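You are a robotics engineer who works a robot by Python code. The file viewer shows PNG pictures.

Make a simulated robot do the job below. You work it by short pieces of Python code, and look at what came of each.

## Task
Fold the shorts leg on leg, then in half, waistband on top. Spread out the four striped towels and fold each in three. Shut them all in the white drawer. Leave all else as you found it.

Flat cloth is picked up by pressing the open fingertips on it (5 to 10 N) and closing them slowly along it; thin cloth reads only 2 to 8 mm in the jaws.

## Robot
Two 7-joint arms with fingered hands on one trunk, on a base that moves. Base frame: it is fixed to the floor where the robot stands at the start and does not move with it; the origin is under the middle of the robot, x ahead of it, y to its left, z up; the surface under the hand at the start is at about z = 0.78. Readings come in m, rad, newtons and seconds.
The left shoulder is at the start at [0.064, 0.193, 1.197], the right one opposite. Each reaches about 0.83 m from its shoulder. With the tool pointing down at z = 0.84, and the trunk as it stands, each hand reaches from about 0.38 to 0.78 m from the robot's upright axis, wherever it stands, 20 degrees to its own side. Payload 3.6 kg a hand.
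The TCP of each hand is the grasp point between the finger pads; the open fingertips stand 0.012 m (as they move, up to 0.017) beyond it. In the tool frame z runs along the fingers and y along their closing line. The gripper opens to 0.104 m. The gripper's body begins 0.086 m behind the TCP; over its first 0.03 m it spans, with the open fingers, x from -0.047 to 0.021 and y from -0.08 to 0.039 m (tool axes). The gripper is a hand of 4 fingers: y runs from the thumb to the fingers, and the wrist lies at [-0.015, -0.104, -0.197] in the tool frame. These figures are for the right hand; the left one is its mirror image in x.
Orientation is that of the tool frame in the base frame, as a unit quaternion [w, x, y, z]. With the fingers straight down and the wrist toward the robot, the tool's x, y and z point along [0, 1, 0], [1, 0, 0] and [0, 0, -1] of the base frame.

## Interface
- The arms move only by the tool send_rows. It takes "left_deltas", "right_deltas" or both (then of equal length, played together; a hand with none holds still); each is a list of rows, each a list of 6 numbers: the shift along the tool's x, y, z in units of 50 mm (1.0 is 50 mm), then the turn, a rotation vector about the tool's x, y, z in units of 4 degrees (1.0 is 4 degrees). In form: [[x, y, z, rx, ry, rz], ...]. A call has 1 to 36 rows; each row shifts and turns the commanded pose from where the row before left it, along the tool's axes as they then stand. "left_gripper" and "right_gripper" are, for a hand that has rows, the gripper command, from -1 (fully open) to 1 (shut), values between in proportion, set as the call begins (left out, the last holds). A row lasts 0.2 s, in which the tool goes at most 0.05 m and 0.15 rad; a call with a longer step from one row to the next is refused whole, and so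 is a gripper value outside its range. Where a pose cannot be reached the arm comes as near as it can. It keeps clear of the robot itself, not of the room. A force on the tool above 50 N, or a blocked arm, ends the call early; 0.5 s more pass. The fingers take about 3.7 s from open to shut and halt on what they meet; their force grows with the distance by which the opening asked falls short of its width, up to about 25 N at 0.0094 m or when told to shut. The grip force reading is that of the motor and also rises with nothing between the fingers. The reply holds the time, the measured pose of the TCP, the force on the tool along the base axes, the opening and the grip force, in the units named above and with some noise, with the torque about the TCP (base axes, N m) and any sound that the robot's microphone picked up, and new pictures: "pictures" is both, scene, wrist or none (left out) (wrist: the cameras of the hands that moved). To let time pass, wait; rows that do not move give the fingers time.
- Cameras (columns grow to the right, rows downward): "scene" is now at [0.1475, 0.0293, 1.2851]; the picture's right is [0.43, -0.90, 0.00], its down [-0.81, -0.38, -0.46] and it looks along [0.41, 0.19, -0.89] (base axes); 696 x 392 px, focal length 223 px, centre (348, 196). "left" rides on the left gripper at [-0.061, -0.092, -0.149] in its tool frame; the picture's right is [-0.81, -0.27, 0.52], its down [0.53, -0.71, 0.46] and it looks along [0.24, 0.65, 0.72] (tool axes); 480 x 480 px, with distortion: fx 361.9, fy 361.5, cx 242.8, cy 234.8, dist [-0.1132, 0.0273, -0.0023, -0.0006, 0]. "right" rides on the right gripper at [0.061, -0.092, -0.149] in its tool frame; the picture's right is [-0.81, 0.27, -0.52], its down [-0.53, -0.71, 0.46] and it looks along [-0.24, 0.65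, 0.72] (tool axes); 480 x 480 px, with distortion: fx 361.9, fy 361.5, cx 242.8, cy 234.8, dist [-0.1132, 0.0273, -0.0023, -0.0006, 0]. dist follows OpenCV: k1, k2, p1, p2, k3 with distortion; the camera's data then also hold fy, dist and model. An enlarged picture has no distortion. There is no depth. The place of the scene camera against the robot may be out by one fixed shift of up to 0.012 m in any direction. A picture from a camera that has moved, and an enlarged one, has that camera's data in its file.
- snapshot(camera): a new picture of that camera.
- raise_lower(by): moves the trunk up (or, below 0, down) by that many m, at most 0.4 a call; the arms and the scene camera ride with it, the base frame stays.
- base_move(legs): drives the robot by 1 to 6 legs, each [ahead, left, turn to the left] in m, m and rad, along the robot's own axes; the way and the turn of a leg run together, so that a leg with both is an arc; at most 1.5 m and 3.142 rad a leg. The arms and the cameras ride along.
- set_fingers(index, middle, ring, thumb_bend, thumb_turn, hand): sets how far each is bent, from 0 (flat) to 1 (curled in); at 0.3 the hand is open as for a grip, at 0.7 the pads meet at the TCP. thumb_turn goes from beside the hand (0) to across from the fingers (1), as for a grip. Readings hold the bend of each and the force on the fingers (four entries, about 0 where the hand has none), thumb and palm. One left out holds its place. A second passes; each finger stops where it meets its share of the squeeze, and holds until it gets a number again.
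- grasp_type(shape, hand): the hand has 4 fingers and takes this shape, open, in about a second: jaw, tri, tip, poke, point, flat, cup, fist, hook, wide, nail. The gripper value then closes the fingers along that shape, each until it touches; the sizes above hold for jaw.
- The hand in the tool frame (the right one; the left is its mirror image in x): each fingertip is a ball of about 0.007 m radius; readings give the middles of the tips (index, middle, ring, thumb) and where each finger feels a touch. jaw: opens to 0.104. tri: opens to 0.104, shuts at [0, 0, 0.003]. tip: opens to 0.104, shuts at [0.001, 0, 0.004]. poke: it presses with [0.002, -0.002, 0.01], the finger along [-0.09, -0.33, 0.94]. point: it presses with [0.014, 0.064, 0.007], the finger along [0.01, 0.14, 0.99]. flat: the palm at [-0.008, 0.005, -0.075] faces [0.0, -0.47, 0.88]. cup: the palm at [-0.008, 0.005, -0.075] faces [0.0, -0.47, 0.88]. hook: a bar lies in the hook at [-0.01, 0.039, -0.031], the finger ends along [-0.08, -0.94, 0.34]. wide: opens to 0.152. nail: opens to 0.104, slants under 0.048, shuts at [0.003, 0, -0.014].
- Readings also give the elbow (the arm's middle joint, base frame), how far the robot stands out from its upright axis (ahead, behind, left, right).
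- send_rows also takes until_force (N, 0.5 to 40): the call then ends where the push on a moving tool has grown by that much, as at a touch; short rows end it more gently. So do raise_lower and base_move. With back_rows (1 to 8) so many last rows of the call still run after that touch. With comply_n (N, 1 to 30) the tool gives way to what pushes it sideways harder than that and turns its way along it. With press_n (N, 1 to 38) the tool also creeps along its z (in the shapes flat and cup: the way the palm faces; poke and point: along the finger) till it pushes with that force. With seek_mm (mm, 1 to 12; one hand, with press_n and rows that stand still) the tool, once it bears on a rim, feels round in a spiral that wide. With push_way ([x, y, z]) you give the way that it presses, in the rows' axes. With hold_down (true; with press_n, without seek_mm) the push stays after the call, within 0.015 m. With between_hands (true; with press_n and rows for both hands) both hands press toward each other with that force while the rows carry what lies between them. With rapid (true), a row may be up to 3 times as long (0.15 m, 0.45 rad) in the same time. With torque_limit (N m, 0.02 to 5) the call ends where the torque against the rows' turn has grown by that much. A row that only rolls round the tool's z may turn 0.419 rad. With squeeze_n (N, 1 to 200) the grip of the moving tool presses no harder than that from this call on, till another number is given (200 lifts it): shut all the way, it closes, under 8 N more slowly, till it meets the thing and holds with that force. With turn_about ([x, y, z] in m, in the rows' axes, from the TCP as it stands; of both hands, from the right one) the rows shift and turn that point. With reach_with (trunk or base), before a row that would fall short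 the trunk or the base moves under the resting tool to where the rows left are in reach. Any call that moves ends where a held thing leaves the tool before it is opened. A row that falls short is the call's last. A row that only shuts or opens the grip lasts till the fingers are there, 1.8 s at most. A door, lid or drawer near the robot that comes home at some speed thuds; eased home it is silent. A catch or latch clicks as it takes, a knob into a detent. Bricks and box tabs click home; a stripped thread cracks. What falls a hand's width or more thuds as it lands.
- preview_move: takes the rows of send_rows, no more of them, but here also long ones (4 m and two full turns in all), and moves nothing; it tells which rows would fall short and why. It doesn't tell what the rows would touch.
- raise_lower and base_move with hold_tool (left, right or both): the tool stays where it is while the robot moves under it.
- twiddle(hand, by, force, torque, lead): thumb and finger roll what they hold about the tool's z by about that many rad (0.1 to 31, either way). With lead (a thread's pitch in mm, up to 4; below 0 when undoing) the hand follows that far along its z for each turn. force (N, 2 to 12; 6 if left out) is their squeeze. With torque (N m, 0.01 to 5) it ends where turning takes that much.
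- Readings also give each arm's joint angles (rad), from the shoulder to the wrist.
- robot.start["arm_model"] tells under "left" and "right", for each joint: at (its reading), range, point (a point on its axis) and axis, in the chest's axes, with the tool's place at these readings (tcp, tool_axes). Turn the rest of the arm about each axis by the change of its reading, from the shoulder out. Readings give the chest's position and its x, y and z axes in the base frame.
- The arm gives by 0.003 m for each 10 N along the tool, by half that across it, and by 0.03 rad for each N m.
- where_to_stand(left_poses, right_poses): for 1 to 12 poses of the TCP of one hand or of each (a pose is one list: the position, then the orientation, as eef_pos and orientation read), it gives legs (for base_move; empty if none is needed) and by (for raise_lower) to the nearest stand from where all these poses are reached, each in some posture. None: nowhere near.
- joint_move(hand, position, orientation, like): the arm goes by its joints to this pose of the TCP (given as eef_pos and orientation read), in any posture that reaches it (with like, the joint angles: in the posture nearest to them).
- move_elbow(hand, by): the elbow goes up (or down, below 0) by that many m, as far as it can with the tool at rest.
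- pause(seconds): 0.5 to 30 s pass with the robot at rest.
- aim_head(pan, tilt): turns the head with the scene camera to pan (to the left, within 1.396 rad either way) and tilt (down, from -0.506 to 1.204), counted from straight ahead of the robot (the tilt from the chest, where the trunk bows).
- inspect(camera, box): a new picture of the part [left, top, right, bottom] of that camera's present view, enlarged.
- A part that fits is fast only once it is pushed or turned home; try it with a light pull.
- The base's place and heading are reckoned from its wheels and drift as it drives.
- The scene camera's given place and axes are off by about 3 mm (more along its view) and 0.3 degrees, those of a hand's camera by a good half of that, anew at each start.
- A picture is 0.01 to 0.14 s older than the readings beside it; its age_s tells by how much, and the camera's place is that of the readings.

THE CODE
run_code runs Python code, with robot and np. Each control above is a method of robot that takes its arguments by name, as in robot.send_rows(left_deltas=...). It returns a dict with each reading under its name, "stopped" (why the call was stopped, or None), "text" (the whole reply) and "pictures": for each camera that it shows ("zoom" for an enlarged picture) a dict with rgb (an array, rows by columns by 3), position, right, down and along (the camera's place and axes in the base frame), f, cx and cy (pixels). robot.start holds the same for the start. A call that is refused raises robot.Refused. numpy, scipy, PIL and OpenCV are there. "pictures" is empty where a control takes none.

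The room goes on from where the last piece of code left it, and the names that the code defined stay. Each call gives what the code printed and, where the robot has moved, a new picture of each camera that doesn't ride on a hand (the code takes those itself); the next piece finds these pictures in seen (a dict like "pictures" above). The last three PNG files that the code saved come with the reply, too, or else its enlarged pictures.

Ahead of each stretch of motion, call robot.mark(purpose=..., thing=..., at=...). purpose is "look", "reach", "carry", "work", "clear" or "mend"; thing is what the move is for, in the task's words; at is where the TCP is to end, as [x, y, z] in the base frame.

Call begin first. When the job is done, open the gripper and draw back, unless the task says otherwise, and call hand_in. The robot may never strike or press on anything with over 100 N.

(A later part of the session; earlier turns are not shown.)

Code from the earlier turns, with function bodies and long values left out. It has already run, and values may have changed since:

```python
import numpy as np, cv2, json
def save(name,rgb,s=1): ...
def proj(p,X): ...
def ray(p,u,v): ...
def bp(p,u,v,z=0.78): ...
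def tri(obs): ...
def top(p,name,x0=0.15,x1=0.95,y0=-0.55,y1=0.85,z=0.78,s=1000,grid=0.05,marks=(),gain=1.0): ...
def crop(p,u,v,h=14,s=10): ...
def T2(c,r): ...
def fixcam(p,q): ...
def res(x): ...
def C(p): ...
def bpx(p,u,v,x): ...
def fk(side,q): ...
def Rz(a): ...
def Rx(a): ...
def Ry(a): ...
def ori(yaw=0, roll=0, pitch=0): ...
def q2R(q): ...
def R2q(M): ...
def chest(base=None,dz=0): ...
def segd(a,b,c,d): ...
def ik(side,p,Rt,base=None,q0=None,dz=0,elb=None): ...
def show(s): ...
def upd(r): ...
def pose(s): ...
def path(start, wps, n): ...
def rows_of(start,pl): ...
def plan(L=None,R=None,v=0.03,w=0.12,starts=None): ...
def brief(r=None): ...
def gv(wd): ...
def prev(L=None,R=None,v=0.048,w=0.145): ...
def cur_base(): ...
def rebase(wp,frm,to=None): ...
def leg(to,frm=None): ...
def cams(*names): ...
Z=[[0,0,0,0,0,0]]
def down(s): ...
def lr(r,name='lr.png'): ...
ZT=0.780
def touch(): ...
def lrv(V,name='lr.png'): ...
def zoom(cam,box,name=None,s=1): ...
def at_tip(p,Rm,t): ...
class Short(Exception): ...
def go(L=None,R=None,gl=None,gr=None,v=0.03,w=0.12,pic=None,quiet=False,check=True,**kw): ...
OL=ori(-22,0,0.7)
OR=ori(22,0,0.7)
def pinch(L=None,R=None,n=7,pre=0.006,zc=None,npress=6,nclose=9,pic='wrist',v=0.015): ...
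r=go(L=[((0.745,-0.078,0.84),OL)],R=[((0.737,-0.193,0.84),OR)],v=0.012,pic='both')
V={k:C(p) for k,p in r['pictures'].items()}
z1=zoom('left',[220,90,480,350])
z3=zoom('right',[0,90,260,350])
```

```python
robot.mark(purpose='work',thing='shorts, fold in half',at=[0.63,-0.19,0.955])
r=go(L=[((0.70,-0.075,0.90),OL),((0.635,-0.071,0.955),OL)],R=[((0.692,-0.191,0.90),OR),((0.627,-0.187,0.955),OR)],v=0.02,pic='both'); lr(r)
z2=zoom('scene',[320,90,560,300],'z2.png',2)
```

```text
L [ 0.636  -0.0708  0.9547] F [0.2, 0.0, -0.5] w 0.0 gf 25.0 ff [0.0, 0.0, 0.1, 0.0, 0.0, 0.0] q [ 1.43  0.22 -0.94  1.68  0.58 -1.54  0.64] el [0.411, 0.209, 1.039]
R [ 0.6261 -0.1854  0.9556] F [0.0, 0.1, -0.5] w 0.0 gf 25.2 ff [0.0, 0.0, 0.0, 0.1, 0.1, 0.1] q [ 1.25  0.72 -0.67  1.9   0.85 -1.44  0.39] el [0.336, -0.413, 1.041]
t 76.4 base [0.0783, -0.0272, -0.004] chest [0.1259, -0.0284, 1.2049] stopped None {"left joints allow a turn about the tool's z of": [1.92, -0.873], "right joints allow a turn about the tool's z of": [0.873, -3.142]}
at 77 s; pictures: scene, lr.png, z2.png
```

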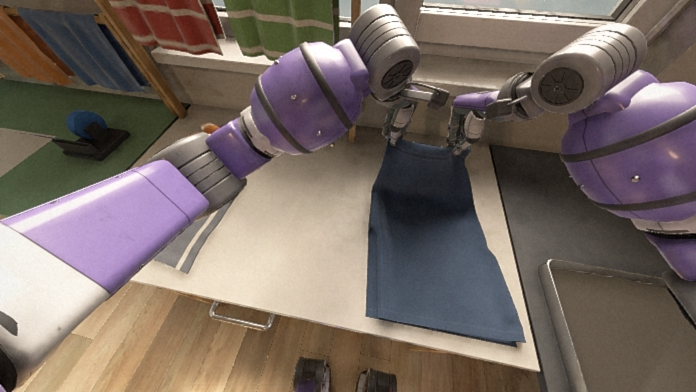

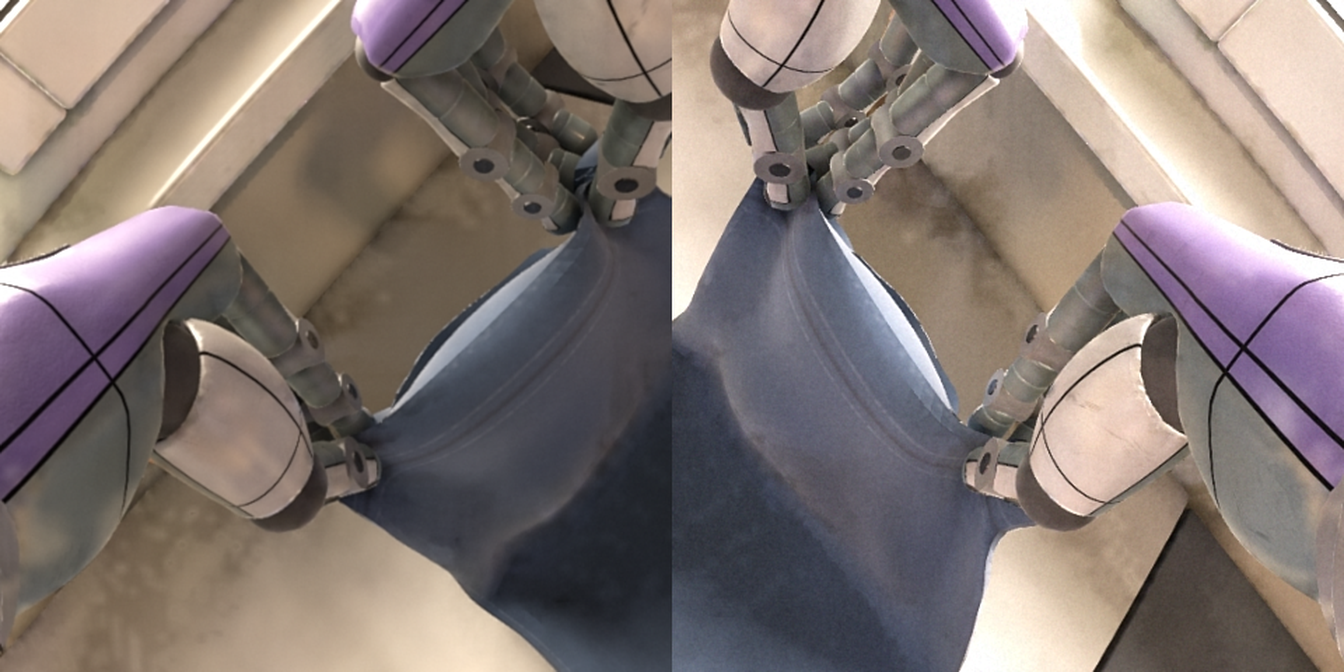

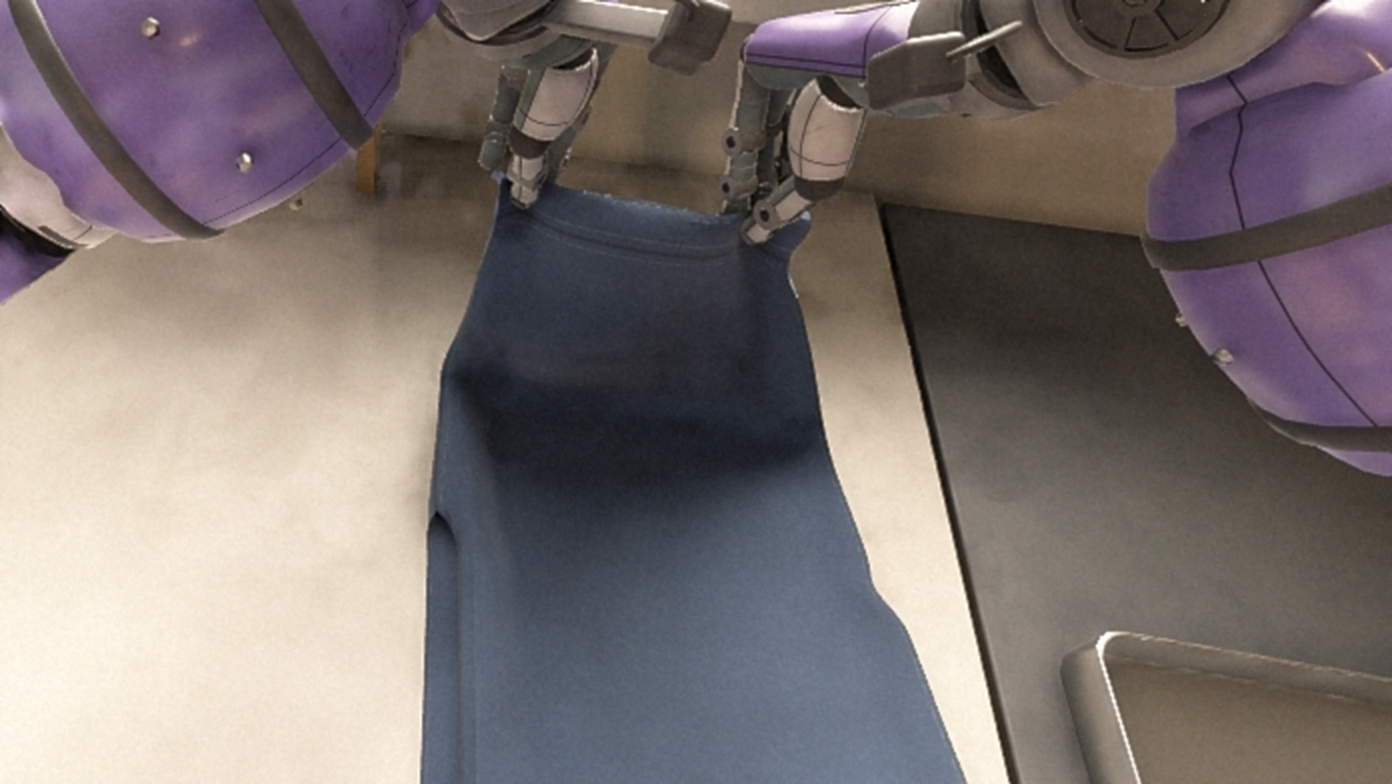

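```python
robot.mark(purpose='work',thing='shorts, fold in half',at=[0.315,-0.18,0.82])
r=upd(robot.base_move(legs=[[-0.19,0.008,0]])); brief(r)
def tl(a,Rm): return Ry(a)@Rm
r=go(L=[((0.365,-0.066,0.885),tl(-25,ori(-22))),((0.326,-0.066,0.826),tl(-42,ori(-22)))],R=[((0.357,-0.181,0.885),tl(-25,ori(22))),((0.319,-0.181,0.826),tl(-42,ori(22)))],v=0.018,pic='both'); lr(r)
V={k:C(p) for k,p in r['pictures'].items()}
top(V['scene'],'t.png',z=ZT+0.015,y1=0.15,y0=-0.45,x1=0.75,s=1500)
```

```text
L [ 0.4412 -0.0621  0.9554] F [0.2, -0.1, -0.3] w 0.0 gf 24.7 ff [0.0, 0.0, 0.1, 0.0, 0.0, 0.0] q [ 1.43  0.22 -0.94  1.68  0.58 -1.54  0.64] el [0.217, 0.218, 1.039]
R [ 0.4323 -0.1767  0.9555] F [0.3, 0.2, -0.3] w 0.0 gf 25.0 ff [0.0, 0.0, 0.0, 0.1, 0.0, 0.0] q [ 1.25  0.72 -0.67  1.9   0.85 -1.44  0.39] el [0.143, -0.404, 1.041]
t 78.5 base [-0.1146, -0.0233, -0.003] chest [-0.0688, -0.0206, 1.205] stopped None {}
L [ 0.3264 -0.0658  0.8256] F [0.5, 0.5, 0.2] w 0.0 gf 24.8 ff [0.1, 0.0, 0.1, 0.0, 0.0, 0.0] q [ 0.88  0.41 -1.44  1.96 -0.84 -1.24  1.19] el [0.077, 0.271, 0.928]
R [ 0.3187 -0.1812  0.8255] F [0.4, 0.1, 0.0] w 0.0 gf 25.2 ff [0.0, 0.0, 0.0, 0.0, 0.0, 0.0] q [ 0.08  0.67 -0.4   2.17 -0.74 -0.44  0.94] el [-0.116, -0.399, 0.952]
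t 81.8 base [-0.1151, -0.0233, -0.003] chest [-0.0686, -0.0206, 1.2047] stopped None {"left joints allow a turn about the tool's z of": [3.142, -1.745], "right joints allow a turn about the tool's z of": [0.698, -4.887]}
at 82 s; pictures: scene, lr.png, t.png
```

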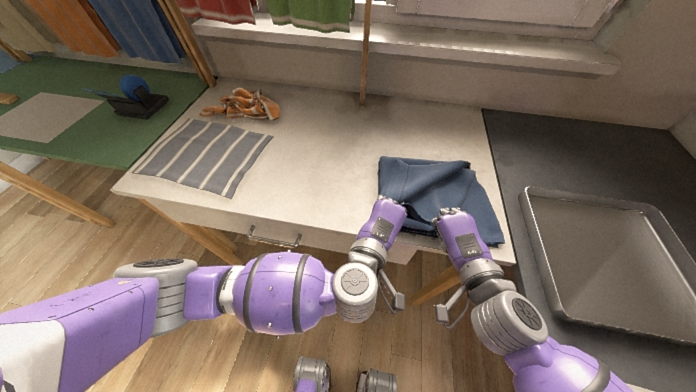

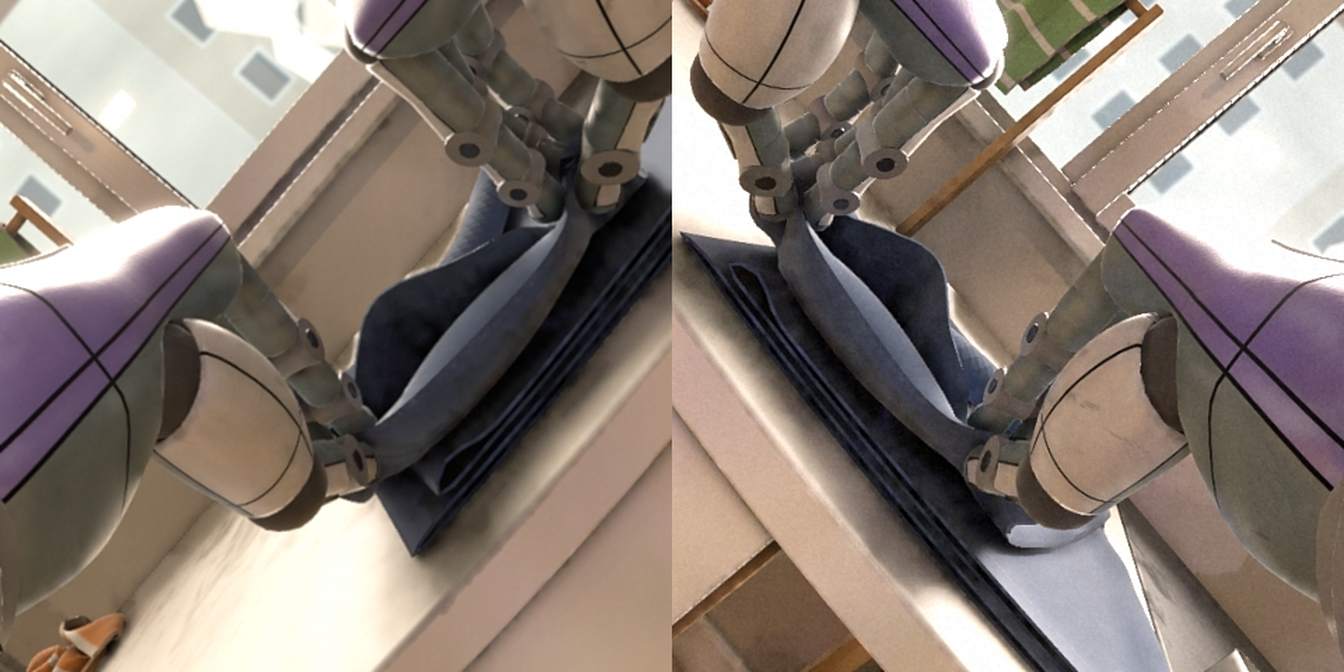

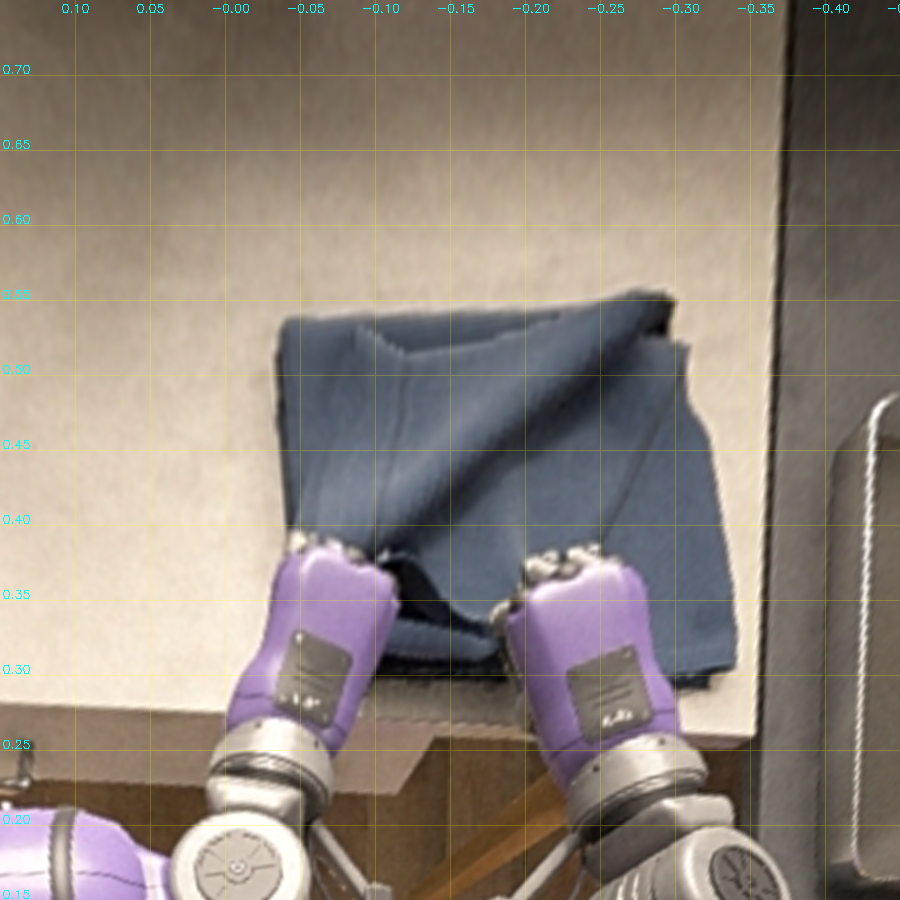

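```python
z2=zoom('scene',[360,140,520,260],'z2.png',2)
z1=zoom('left',[220,90,480,410]); z3=zoom('right',[0,100,320,420]); save('z1.png',np.clip(np.hstack([z1['rgb'],z3['rgb']])*1.7,0,255).astype(np.uint8),1.5)
```

```text
at 82 s; pictures: z2.png, z1.png
```

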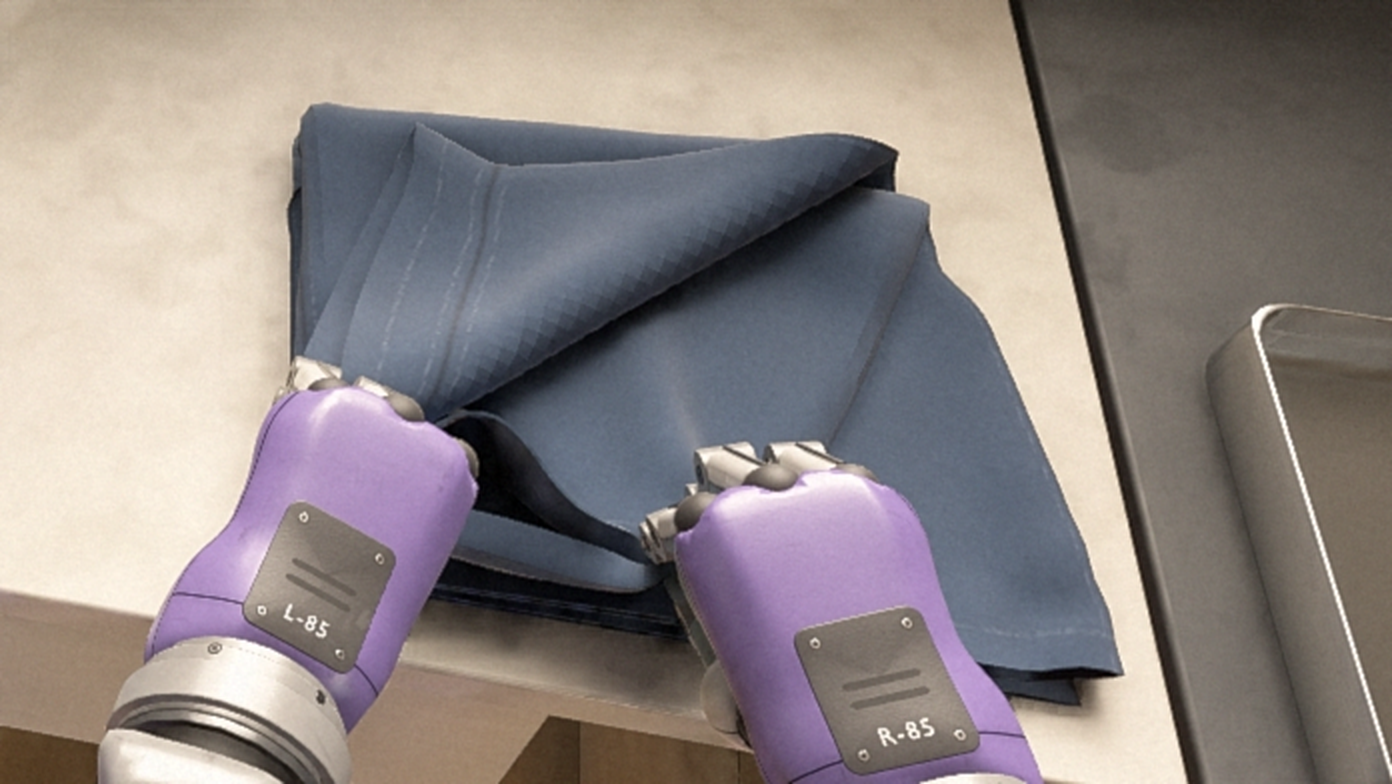

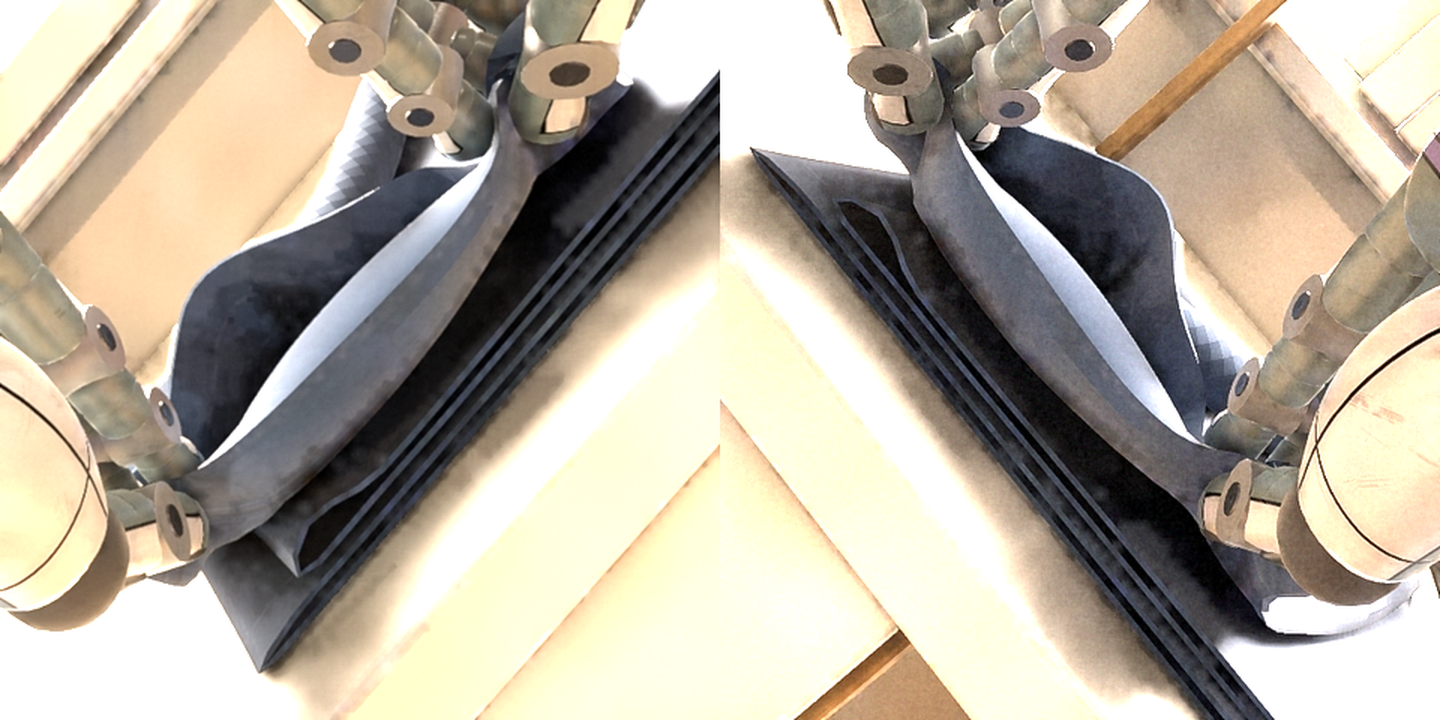

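```python
robot.mark(purpose='clear',thing='shorts, let go of the waistband',at=[0.27,-0.18,0.83])
go(L=[((0.318,-0.066,0.818),tl(-45,ori(-22)))],R=[((0.312,-0.182,0.818),tl(-45,ori(22)))],v=0.008,quiet=True)
upd(robot.send_rows(left_deltas=Z,right_deltas=Z,left_gripper=gv(0.022),right_gripper=gv(0.022)))
r=go(L=[((0.275,-0.064,0.822),tl(-38,ori(-22))),((0.27,0.0,0.88),tl(-20,ori(-25))),((0.30,0.16,0.90),ori(-25))],
     R=[((0.27,-0.184,0.822),tl(-38,ori(22))),((0.29,-0.185,0.885),tl(-20,ori(25))),((0.43,-0.17,0.885),ori(28))],v=[0.012,0.025,0.035],pic='both'); lr(r)
V={k:C(p) for k,p in r['pictures'].items()}
z2=zoom('scene',[360,140,520,260],'z2.png',2)
```

```text
L [0.2999 0.1603 0.898 ] F [0.3, 0.1, 0.0] w 0.02 gf 0.1 ff [0.1, 0.0, 0.0, 0.0, 0.0, 0.0] q [ 1.09  1.2  -0.94  2.35  0.78 -1.08  0.71] el [0.044, 0.454, 1.098]
R [ 0.431  -0.1696  0.8839] F [0.2, 0.1, -0.1] w 0.0244 gf 0.1 ff [0.0, 0.0, 0.1, 0.0, 0.0, 0.0] q [ 1.12  0.71 -0.71  1.83  0.82 -1.23  0.24] el [0.121, -0.402, 1.014]
t 87.6 base [-0.1151, -0.0233, -0.003] chest [-0.0687, -0.0205, 1.2048] stopped None {"left joints allow a turn about the tool's z of": [3.84, -1.047], "right joints allow a turn about the tool's z of": [1.396, -2.967]}
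at 88 s; pictures: scene, lr.png, z2.png
```

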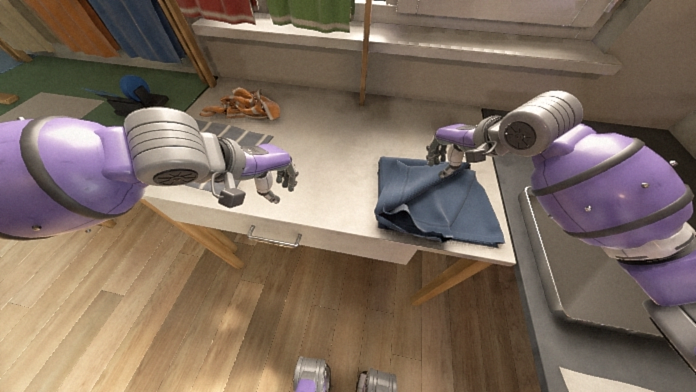

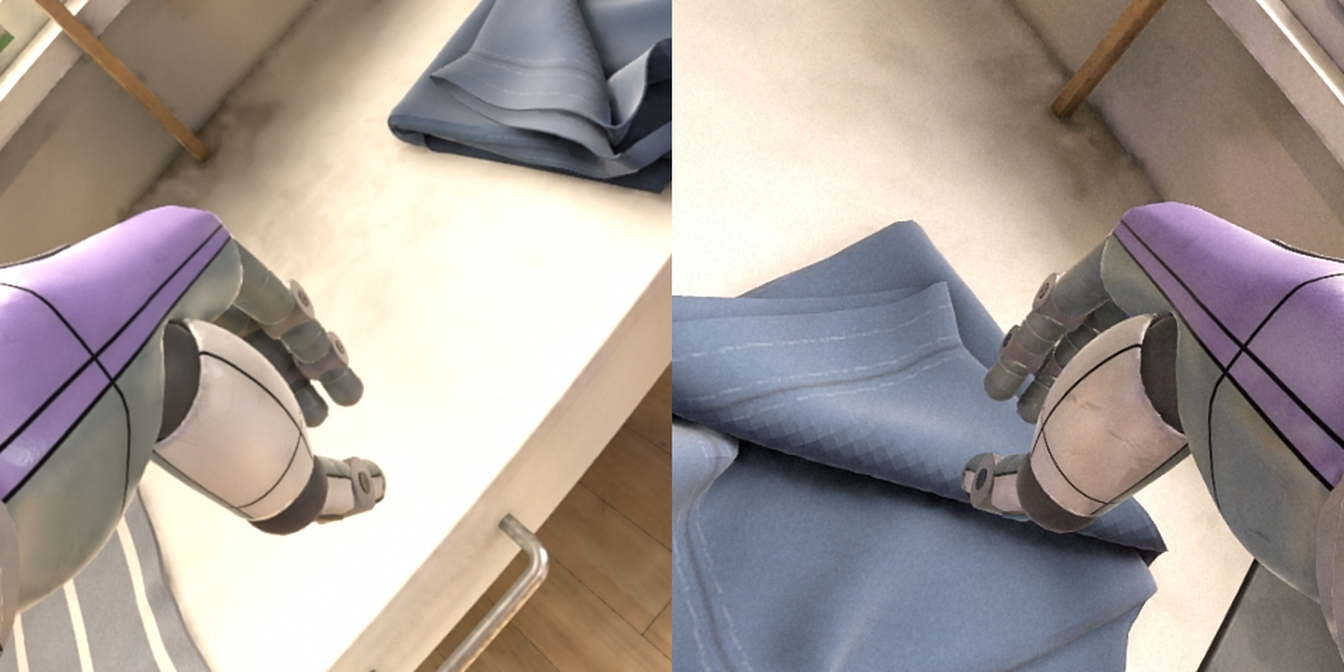

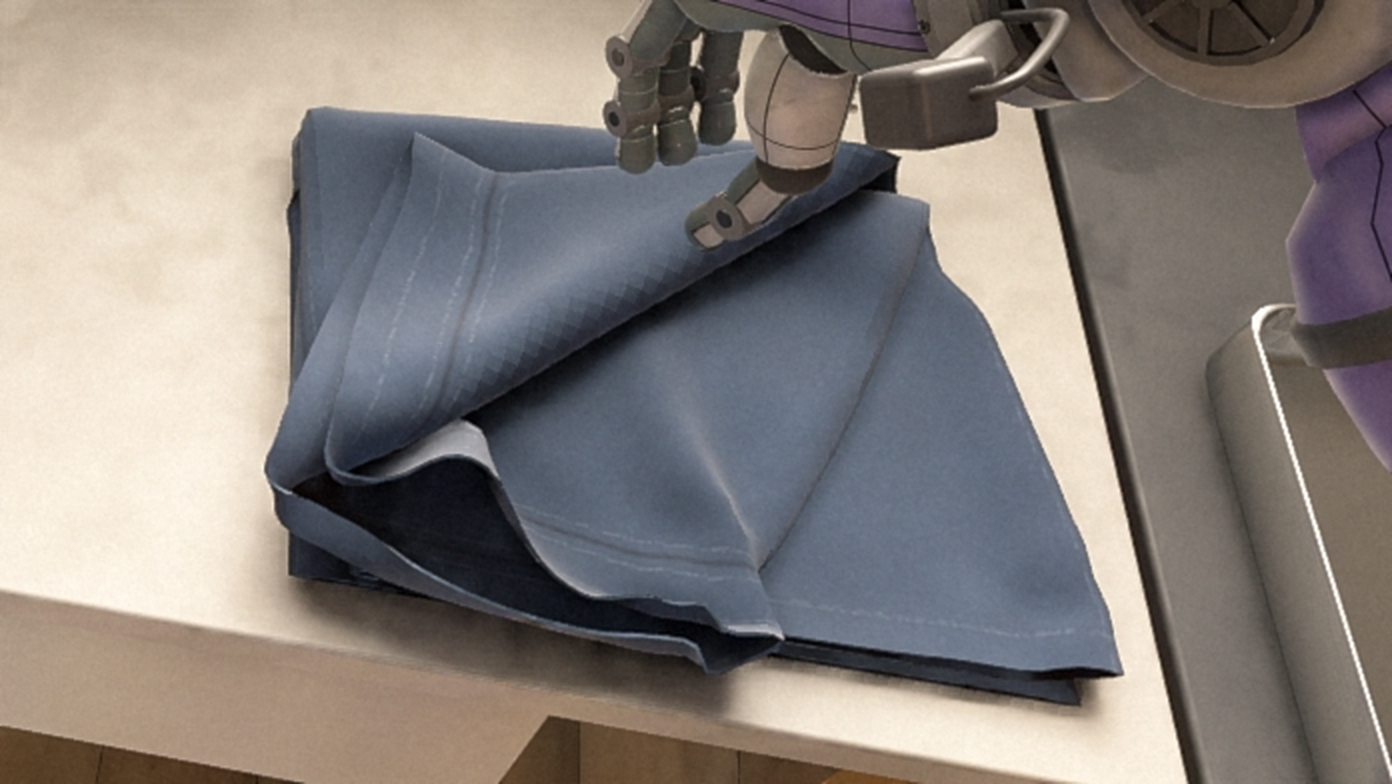

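```python
print(tri([(z2,414/2,133/2),(V['right'],(947-672)/1.4,282/1.4),(V['left'],431/1.4,77/1.4)]))
print(tri([(z2,497/2,173/2),(V['right'],(961-672)/1.4,340/1.4),(V['left'],472/1.4,49/1.4)]))
print(tri([(z2,313/2,108/2),(V['right'],(908-672)/1.4,221/1.4)]))
print(tri([(z2,899/2,156/2),(V['right'],(1167-672)/1.4,551/1.4)]))
print(tri([(z2,930/2,203/2),(V['right'],(1157-672)/1.4,590/1.4)]))
z1=zoom('left',[265,0,480,150],'z1.png',2)
top(z2,'t.png',z=0.80,x0=0.25,x1=0.6,y0=-0.37,y1=0.02,s=2400)
```

```text
(array([ 0.511 , -0.0858,  0.8104]), [0.0006, 0.0006, 0.0004])
(array([ 0.4939, -0.1208,  0.81  ]), [0.0007, 0.0014, 0.0006])
(array([ 0.5148, -0.0407,  0.8124]), [0.0014, 0.0014])
(array([ 0.5204, -0.2875,  0.819 ]), [0.0005, 0.0005])
(array([ 0.5133, -0.3077,  0.7999]), [0.0009, 0.0009])
at 88 s; pictures: z1.png, t.png
```

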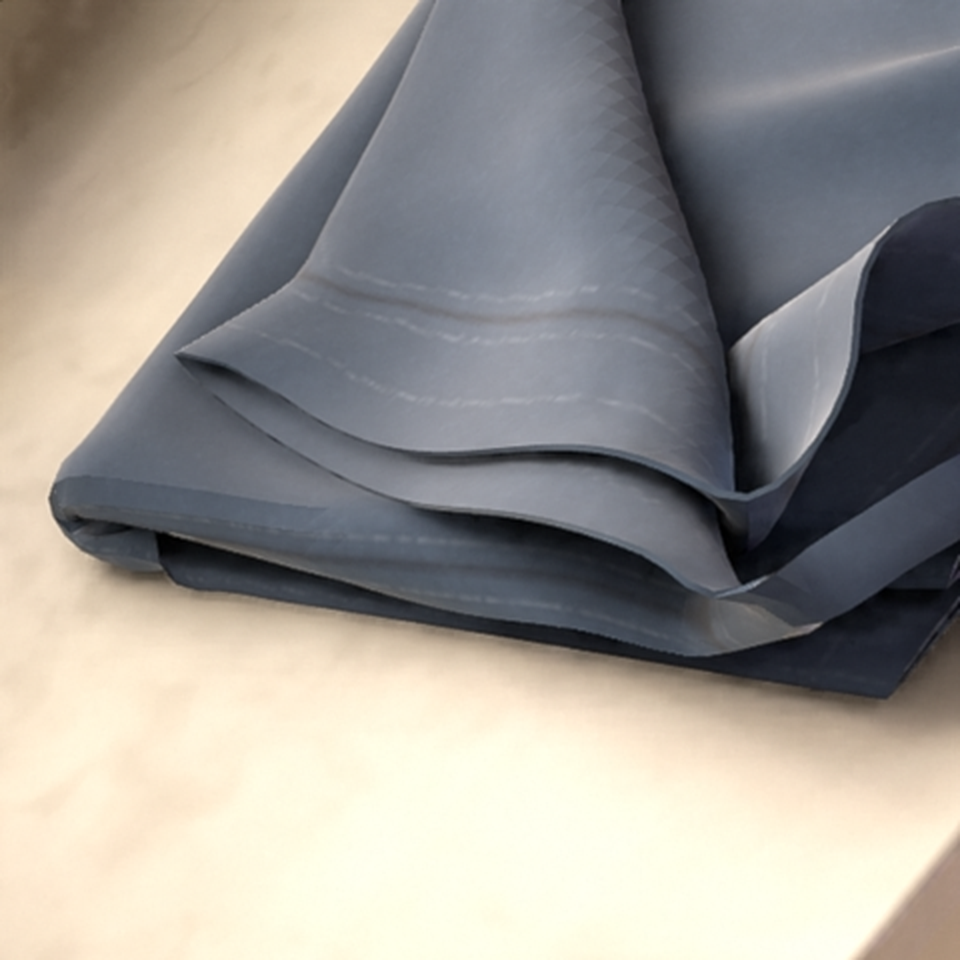

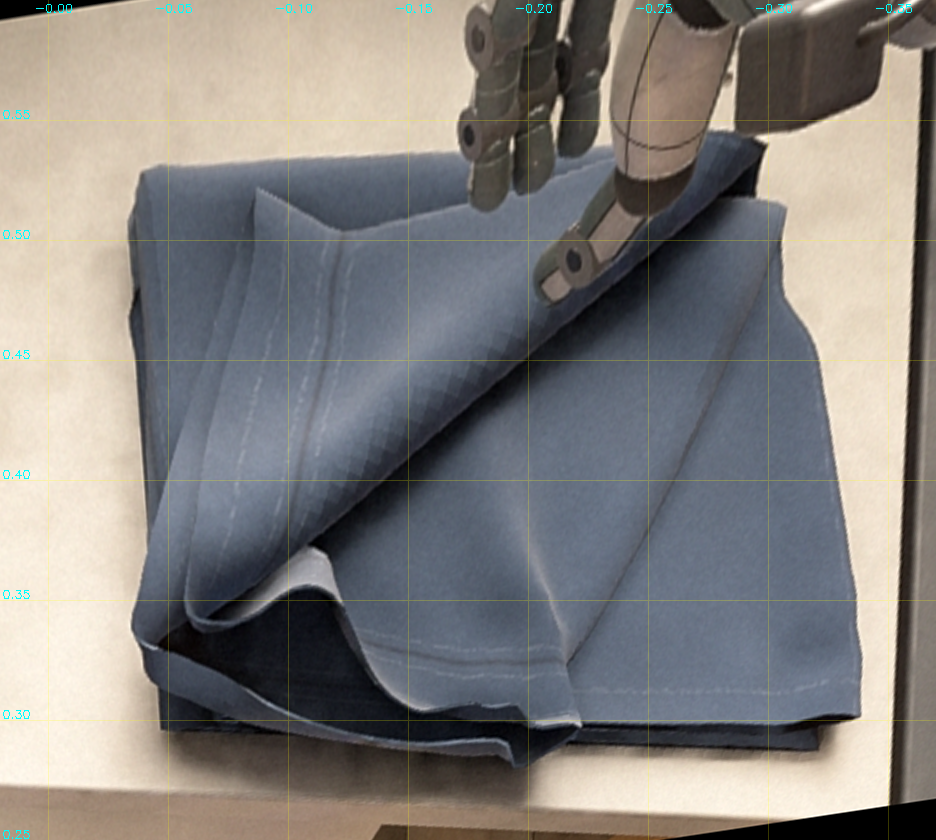

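```python
Oc=ori(28,0,-9); th=np.array([0,-0.024,0.0125])
robot.mark(purpose='mend',thing='shorts, stray waist corner',at=[0.505,-0.09,0.816])
r=go(R=[at_tip((0.478,-0.112,0.845),Oc,th),at_tip((0.486,-0.103,0.800),Oc,th)],gr=gv(0.034),v=[0.02,0.012],pic='both')
z1=zoom('right',[130,170,330,420],'z1.png',2); z3=zoom('left',[265,0,480,150],'z3.png',1.6); touch()
```

```text
L [0.3    0.1602 0.8981] F [0.3, 0.0, -0.1] w 0.02 gf 0.1 ff [0.0, 0.2, 0.1, 0.0, 0.1, 0.0] q [ 1.09  1.2  -0.94  2.35  0.78 -1.08  0.71] el [0.044, 0.454, 1.098]
R [ 0.5057 -0.0932  0.8164] F [0.2, 0.1, 0.0] w 0.0352 gf 0.0 ff [0.0, 0.0, 0.0, 0.1, 0.0, 0.1] q [ 1.13  0.42 -0.79  1.44  0.61 -0.91  0.18] el [0.15, -0.322, 0.981]
t 89.9 base [-0.1151, -0.0233, -0.003] chest [-0.0688, -0.0206, 1.2048] stopped None {"right joints allow a turn about the tool's z of": [2.269, -1.396]}
left ff [0.0, 0.2, 0.1, 0.0, 0.1, 0.0] tips [[-0.0059, 0.018, 0.0037], [0.0112, 0.0176, 0.0036], [0.0277, 0.0182, -0.0003], [-0.0007, -0.0192, 0.0036]]
right ff [0.0, 0.0, 0.0, 0.1, 0.0, 0.1] tips [[0.006, 0.0237, 0.0031], [-0.0105, 0.024, 0.0036], [-0.027, 0.0241, 0.0004], [0.0004, -0.0254, 0.0031]]
at 90 s; pictures: scene, z1.png, z3.png
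```

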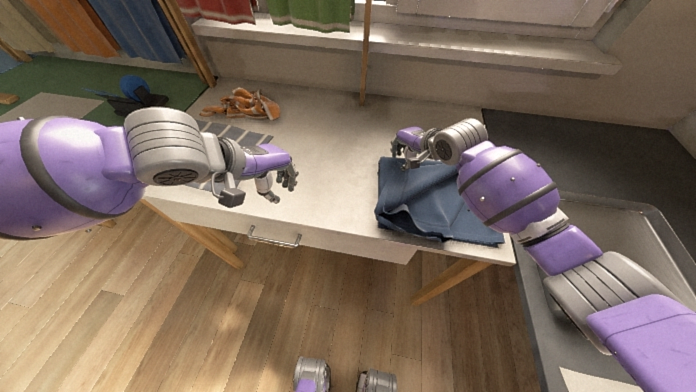

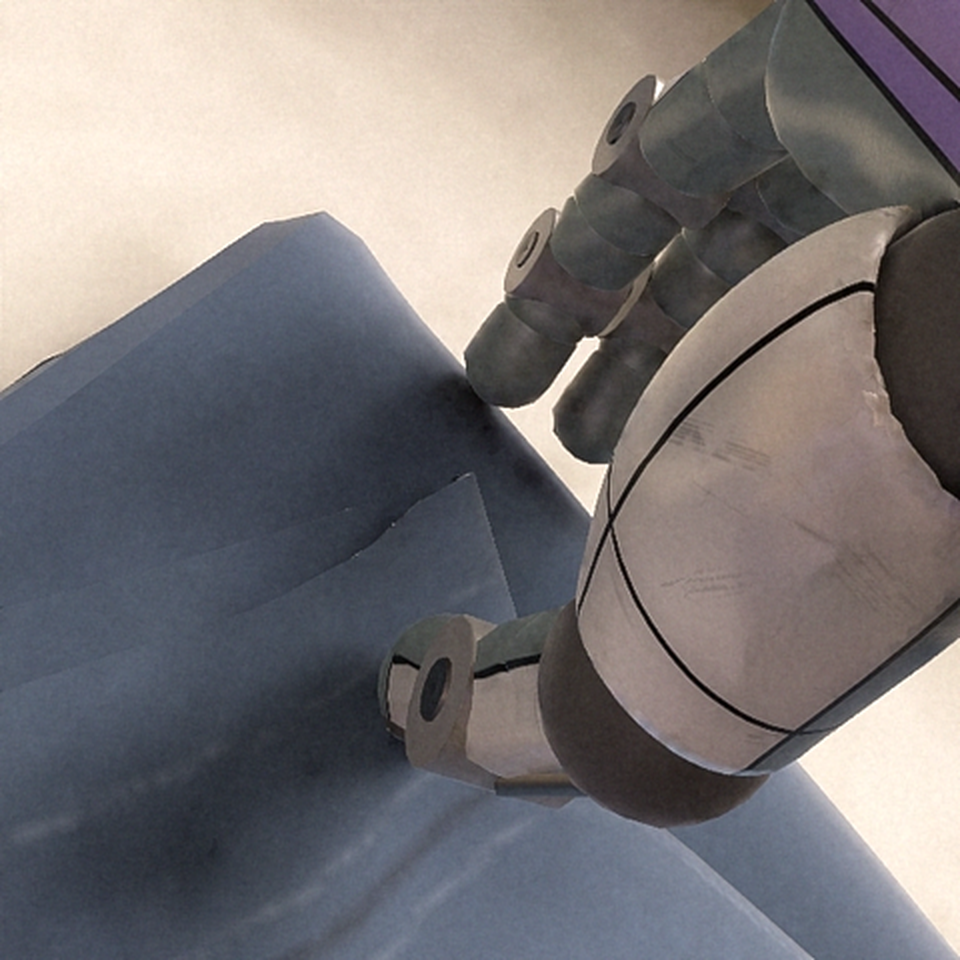

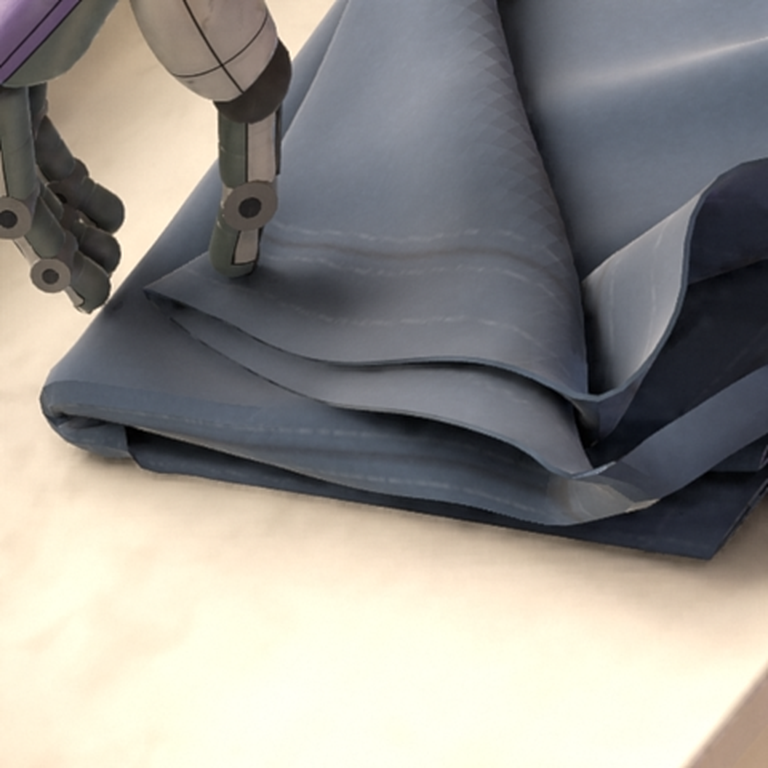

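```python
ap,e=tri([(z1,471/2,473/2),(z3,145/1.6,290/1.6)]); print(ap,e)
p_,R_=pose('right'); print('index low',p_+R_@np.array([0.006,0.0237,0.0125]))
dz=float(np.clip(ap[2]-0.0045-(p_+R_@np.array([0.006,0.012,0.0125]))[2],-0.006,0)); print(dz)
if dz<-0.001: go(R=[(p_+[0,0,dz],R_)],v=0.005,quiet=True)
r=upd(robot.send_rows(right_deltas=Z*7,right_gripper=1)); brief(r); touch()
z1=zoom('right',[130,170,330,420],'z1.png',2); z3=zoom('left',[265,0,480,150],'z3.png',1.6)
```

```text
[ 0.51   -0.0852  0.81  ] [0.0002, 0.0002]
index low [ 0.5253 -0.0761  0.8076]
-0.0003594063473612019
L [0.3    0.1602 0.8981] F [0.3, 0.0, 0.0] w 0.02 gf 0.0 ff [0.1, 0.1, 0.0, 0.0, 0.0, 0.1] q [ 1.09  1.2  -0.94  2.35  0.78 -1.08  0.71] el [0.044, 0.454, 1.098]
R [ 0.5056 -0.0935  0.8164] F [0.2, 0.2, 0.1] w 0.0 gf 25.4 ff [0.0, 0.0, 0.1, 0.0, 0.0, 0.0] q [ 1.13  0.42 -0.79  1.44  0.61 -0.91  0.18] el [0.15, -0.322, 0.981]
t 93.7 base [-0.1151, -0.0233, -0.003] chest [-0.0688, -0.0206, 1.2048] stopped None {'left_mean force': [0.26, 0.07, -0.02], 'right_mean force': [0.1, 0.03, 0.16], "right joints allow a turn about the tool's z of": [2.269, -1.396]}
left ff [0.1, 0.1, 0.0, 0.0, 0.0, 0.1] tips [[-0.0059, 0.018, 0.0037], [0.0112, 0.0176, 0.0036], [0.0277, 0.0182, -0.0003], [-0.0007, -0.0192, 0.0036]]
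right ff [0.0, 0.0, 0.1, 0.0, 0.0, 0.0] tips [[0.007, 0.0046, 0.0051], [-0.0097, -0.0011, 0.0046], [-0.0274, 0.0004, 0.0004], [-0.0003, 0.0001, 0.0036]]
at 94 s; pictures: scene, z1.png, z3.png
```

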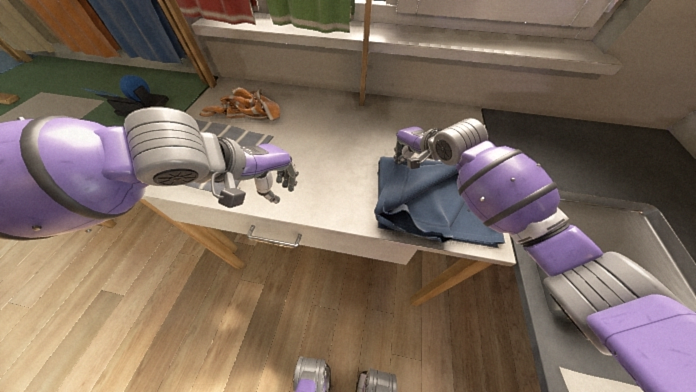

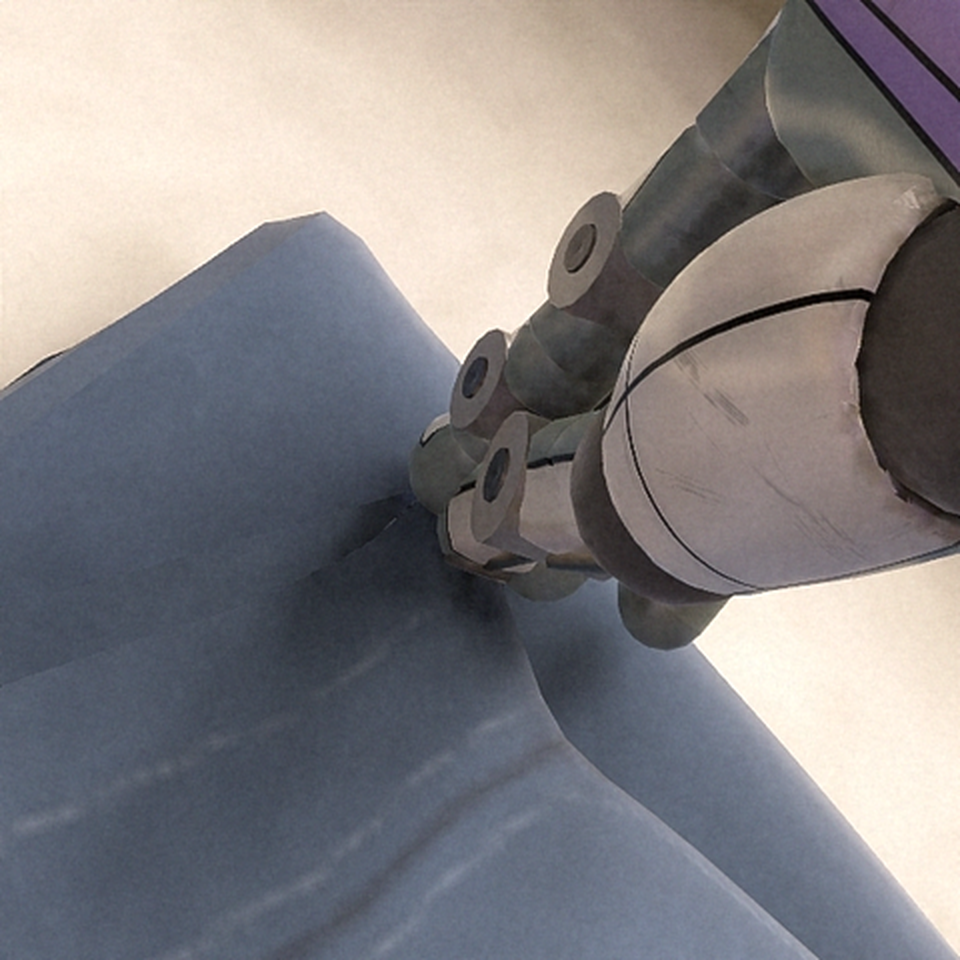

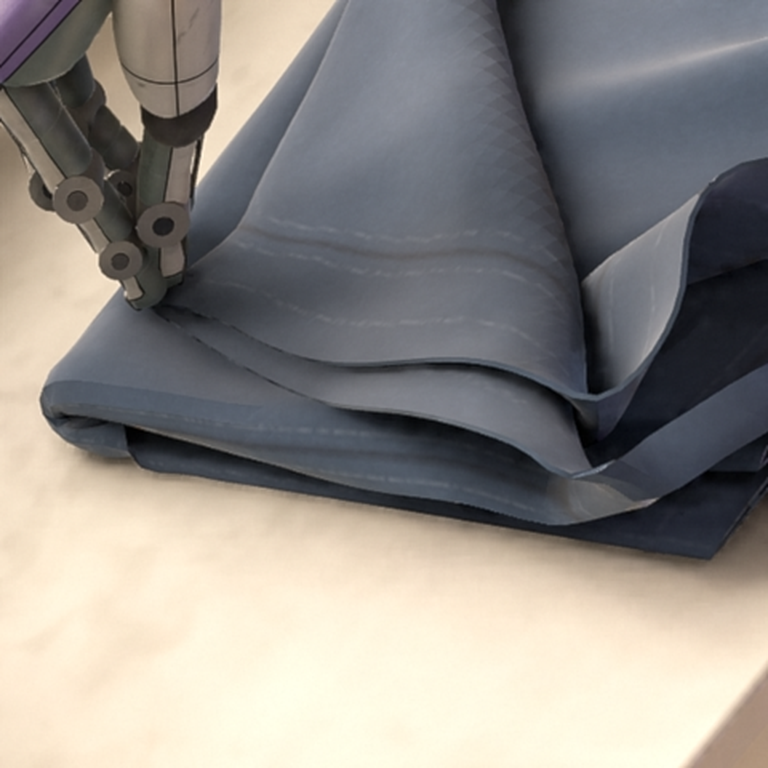

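```python
robot.mark(purpose='mend',thing='shorts, stray waist corner',at=[0.48,-0.11,0.815])
Oc=ori(5,0,12); ix=np.array([0.006,0.026,0.0125])
r=go(R=[at_tip((0.524,-0.094,0.822),ori(12,0,4),ix),at_tip((0.521,-0.101,0.807),Oc,ix),at_tip((0.517,-0.103,0.796),Oc,ix),at_tip((0.492,-0.106,0.7955),Oc,ix)],gr=gv(0.038),v=[0.008,0.007,0.006,0.006],w=0.08)
z1=zoom('right',[130,170,330,420],'z1.png',2); z3=zoom('left',[265,0,480,150],'z3.png',1.6); touch()
```

```text
L [0.2999 0.1602 0.8981] F [0.2, 0.0, 0.1] w 0.02 gf 0.1 ff [0.1, 0.1, 0.0, 0.1, 0.0, 0.0] q [ 1.09  1.2  -0.94  2.35  0.77 -1.08  0.71] el [0.044, 0.454, 1.098]
R [ 0.4698 -0.1134  0.8133] F [0.3, 0.1, -0.2] w 0.0384 gf 0.1 ff [0.1, 0.0, 0.1, 0.0, 0.0, 0.0] q [ 1.2   0.33 -0.78  1.4   0.49 -1.4   0.58] el [0.171, -0.295, 0.991]
t 97.1 base [-0.1151, -0.0233, -0.003] chest [-0.0691, -0.0206, 1.2055] stopped None {"right joints allow a turn about the tool's z of": [1.396, -1.396]}
left ff [0.1, 0.1, 0.0, 0.1, 0.0, 0.0] tips [[-0.0059, 0.018, 0.0037], [0.0112, 0.0176, 0.0036], [0.0277, 0.0182, -0.0003], [-0.0007, -0.0192, 0.0036]]
right ff [0.1, 0.0, 0.1, 0.0, 0.0, 0.0] tips [[0.0057, 0.0262, 0.0043], [-0.0113, 0.0264, 0.0038], [-0.0275, 0.0256, 0.0003], [0.0002, -0.0273, 0.0028]]
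at 97 s; pictures: scene, z1.png, z3.png
```

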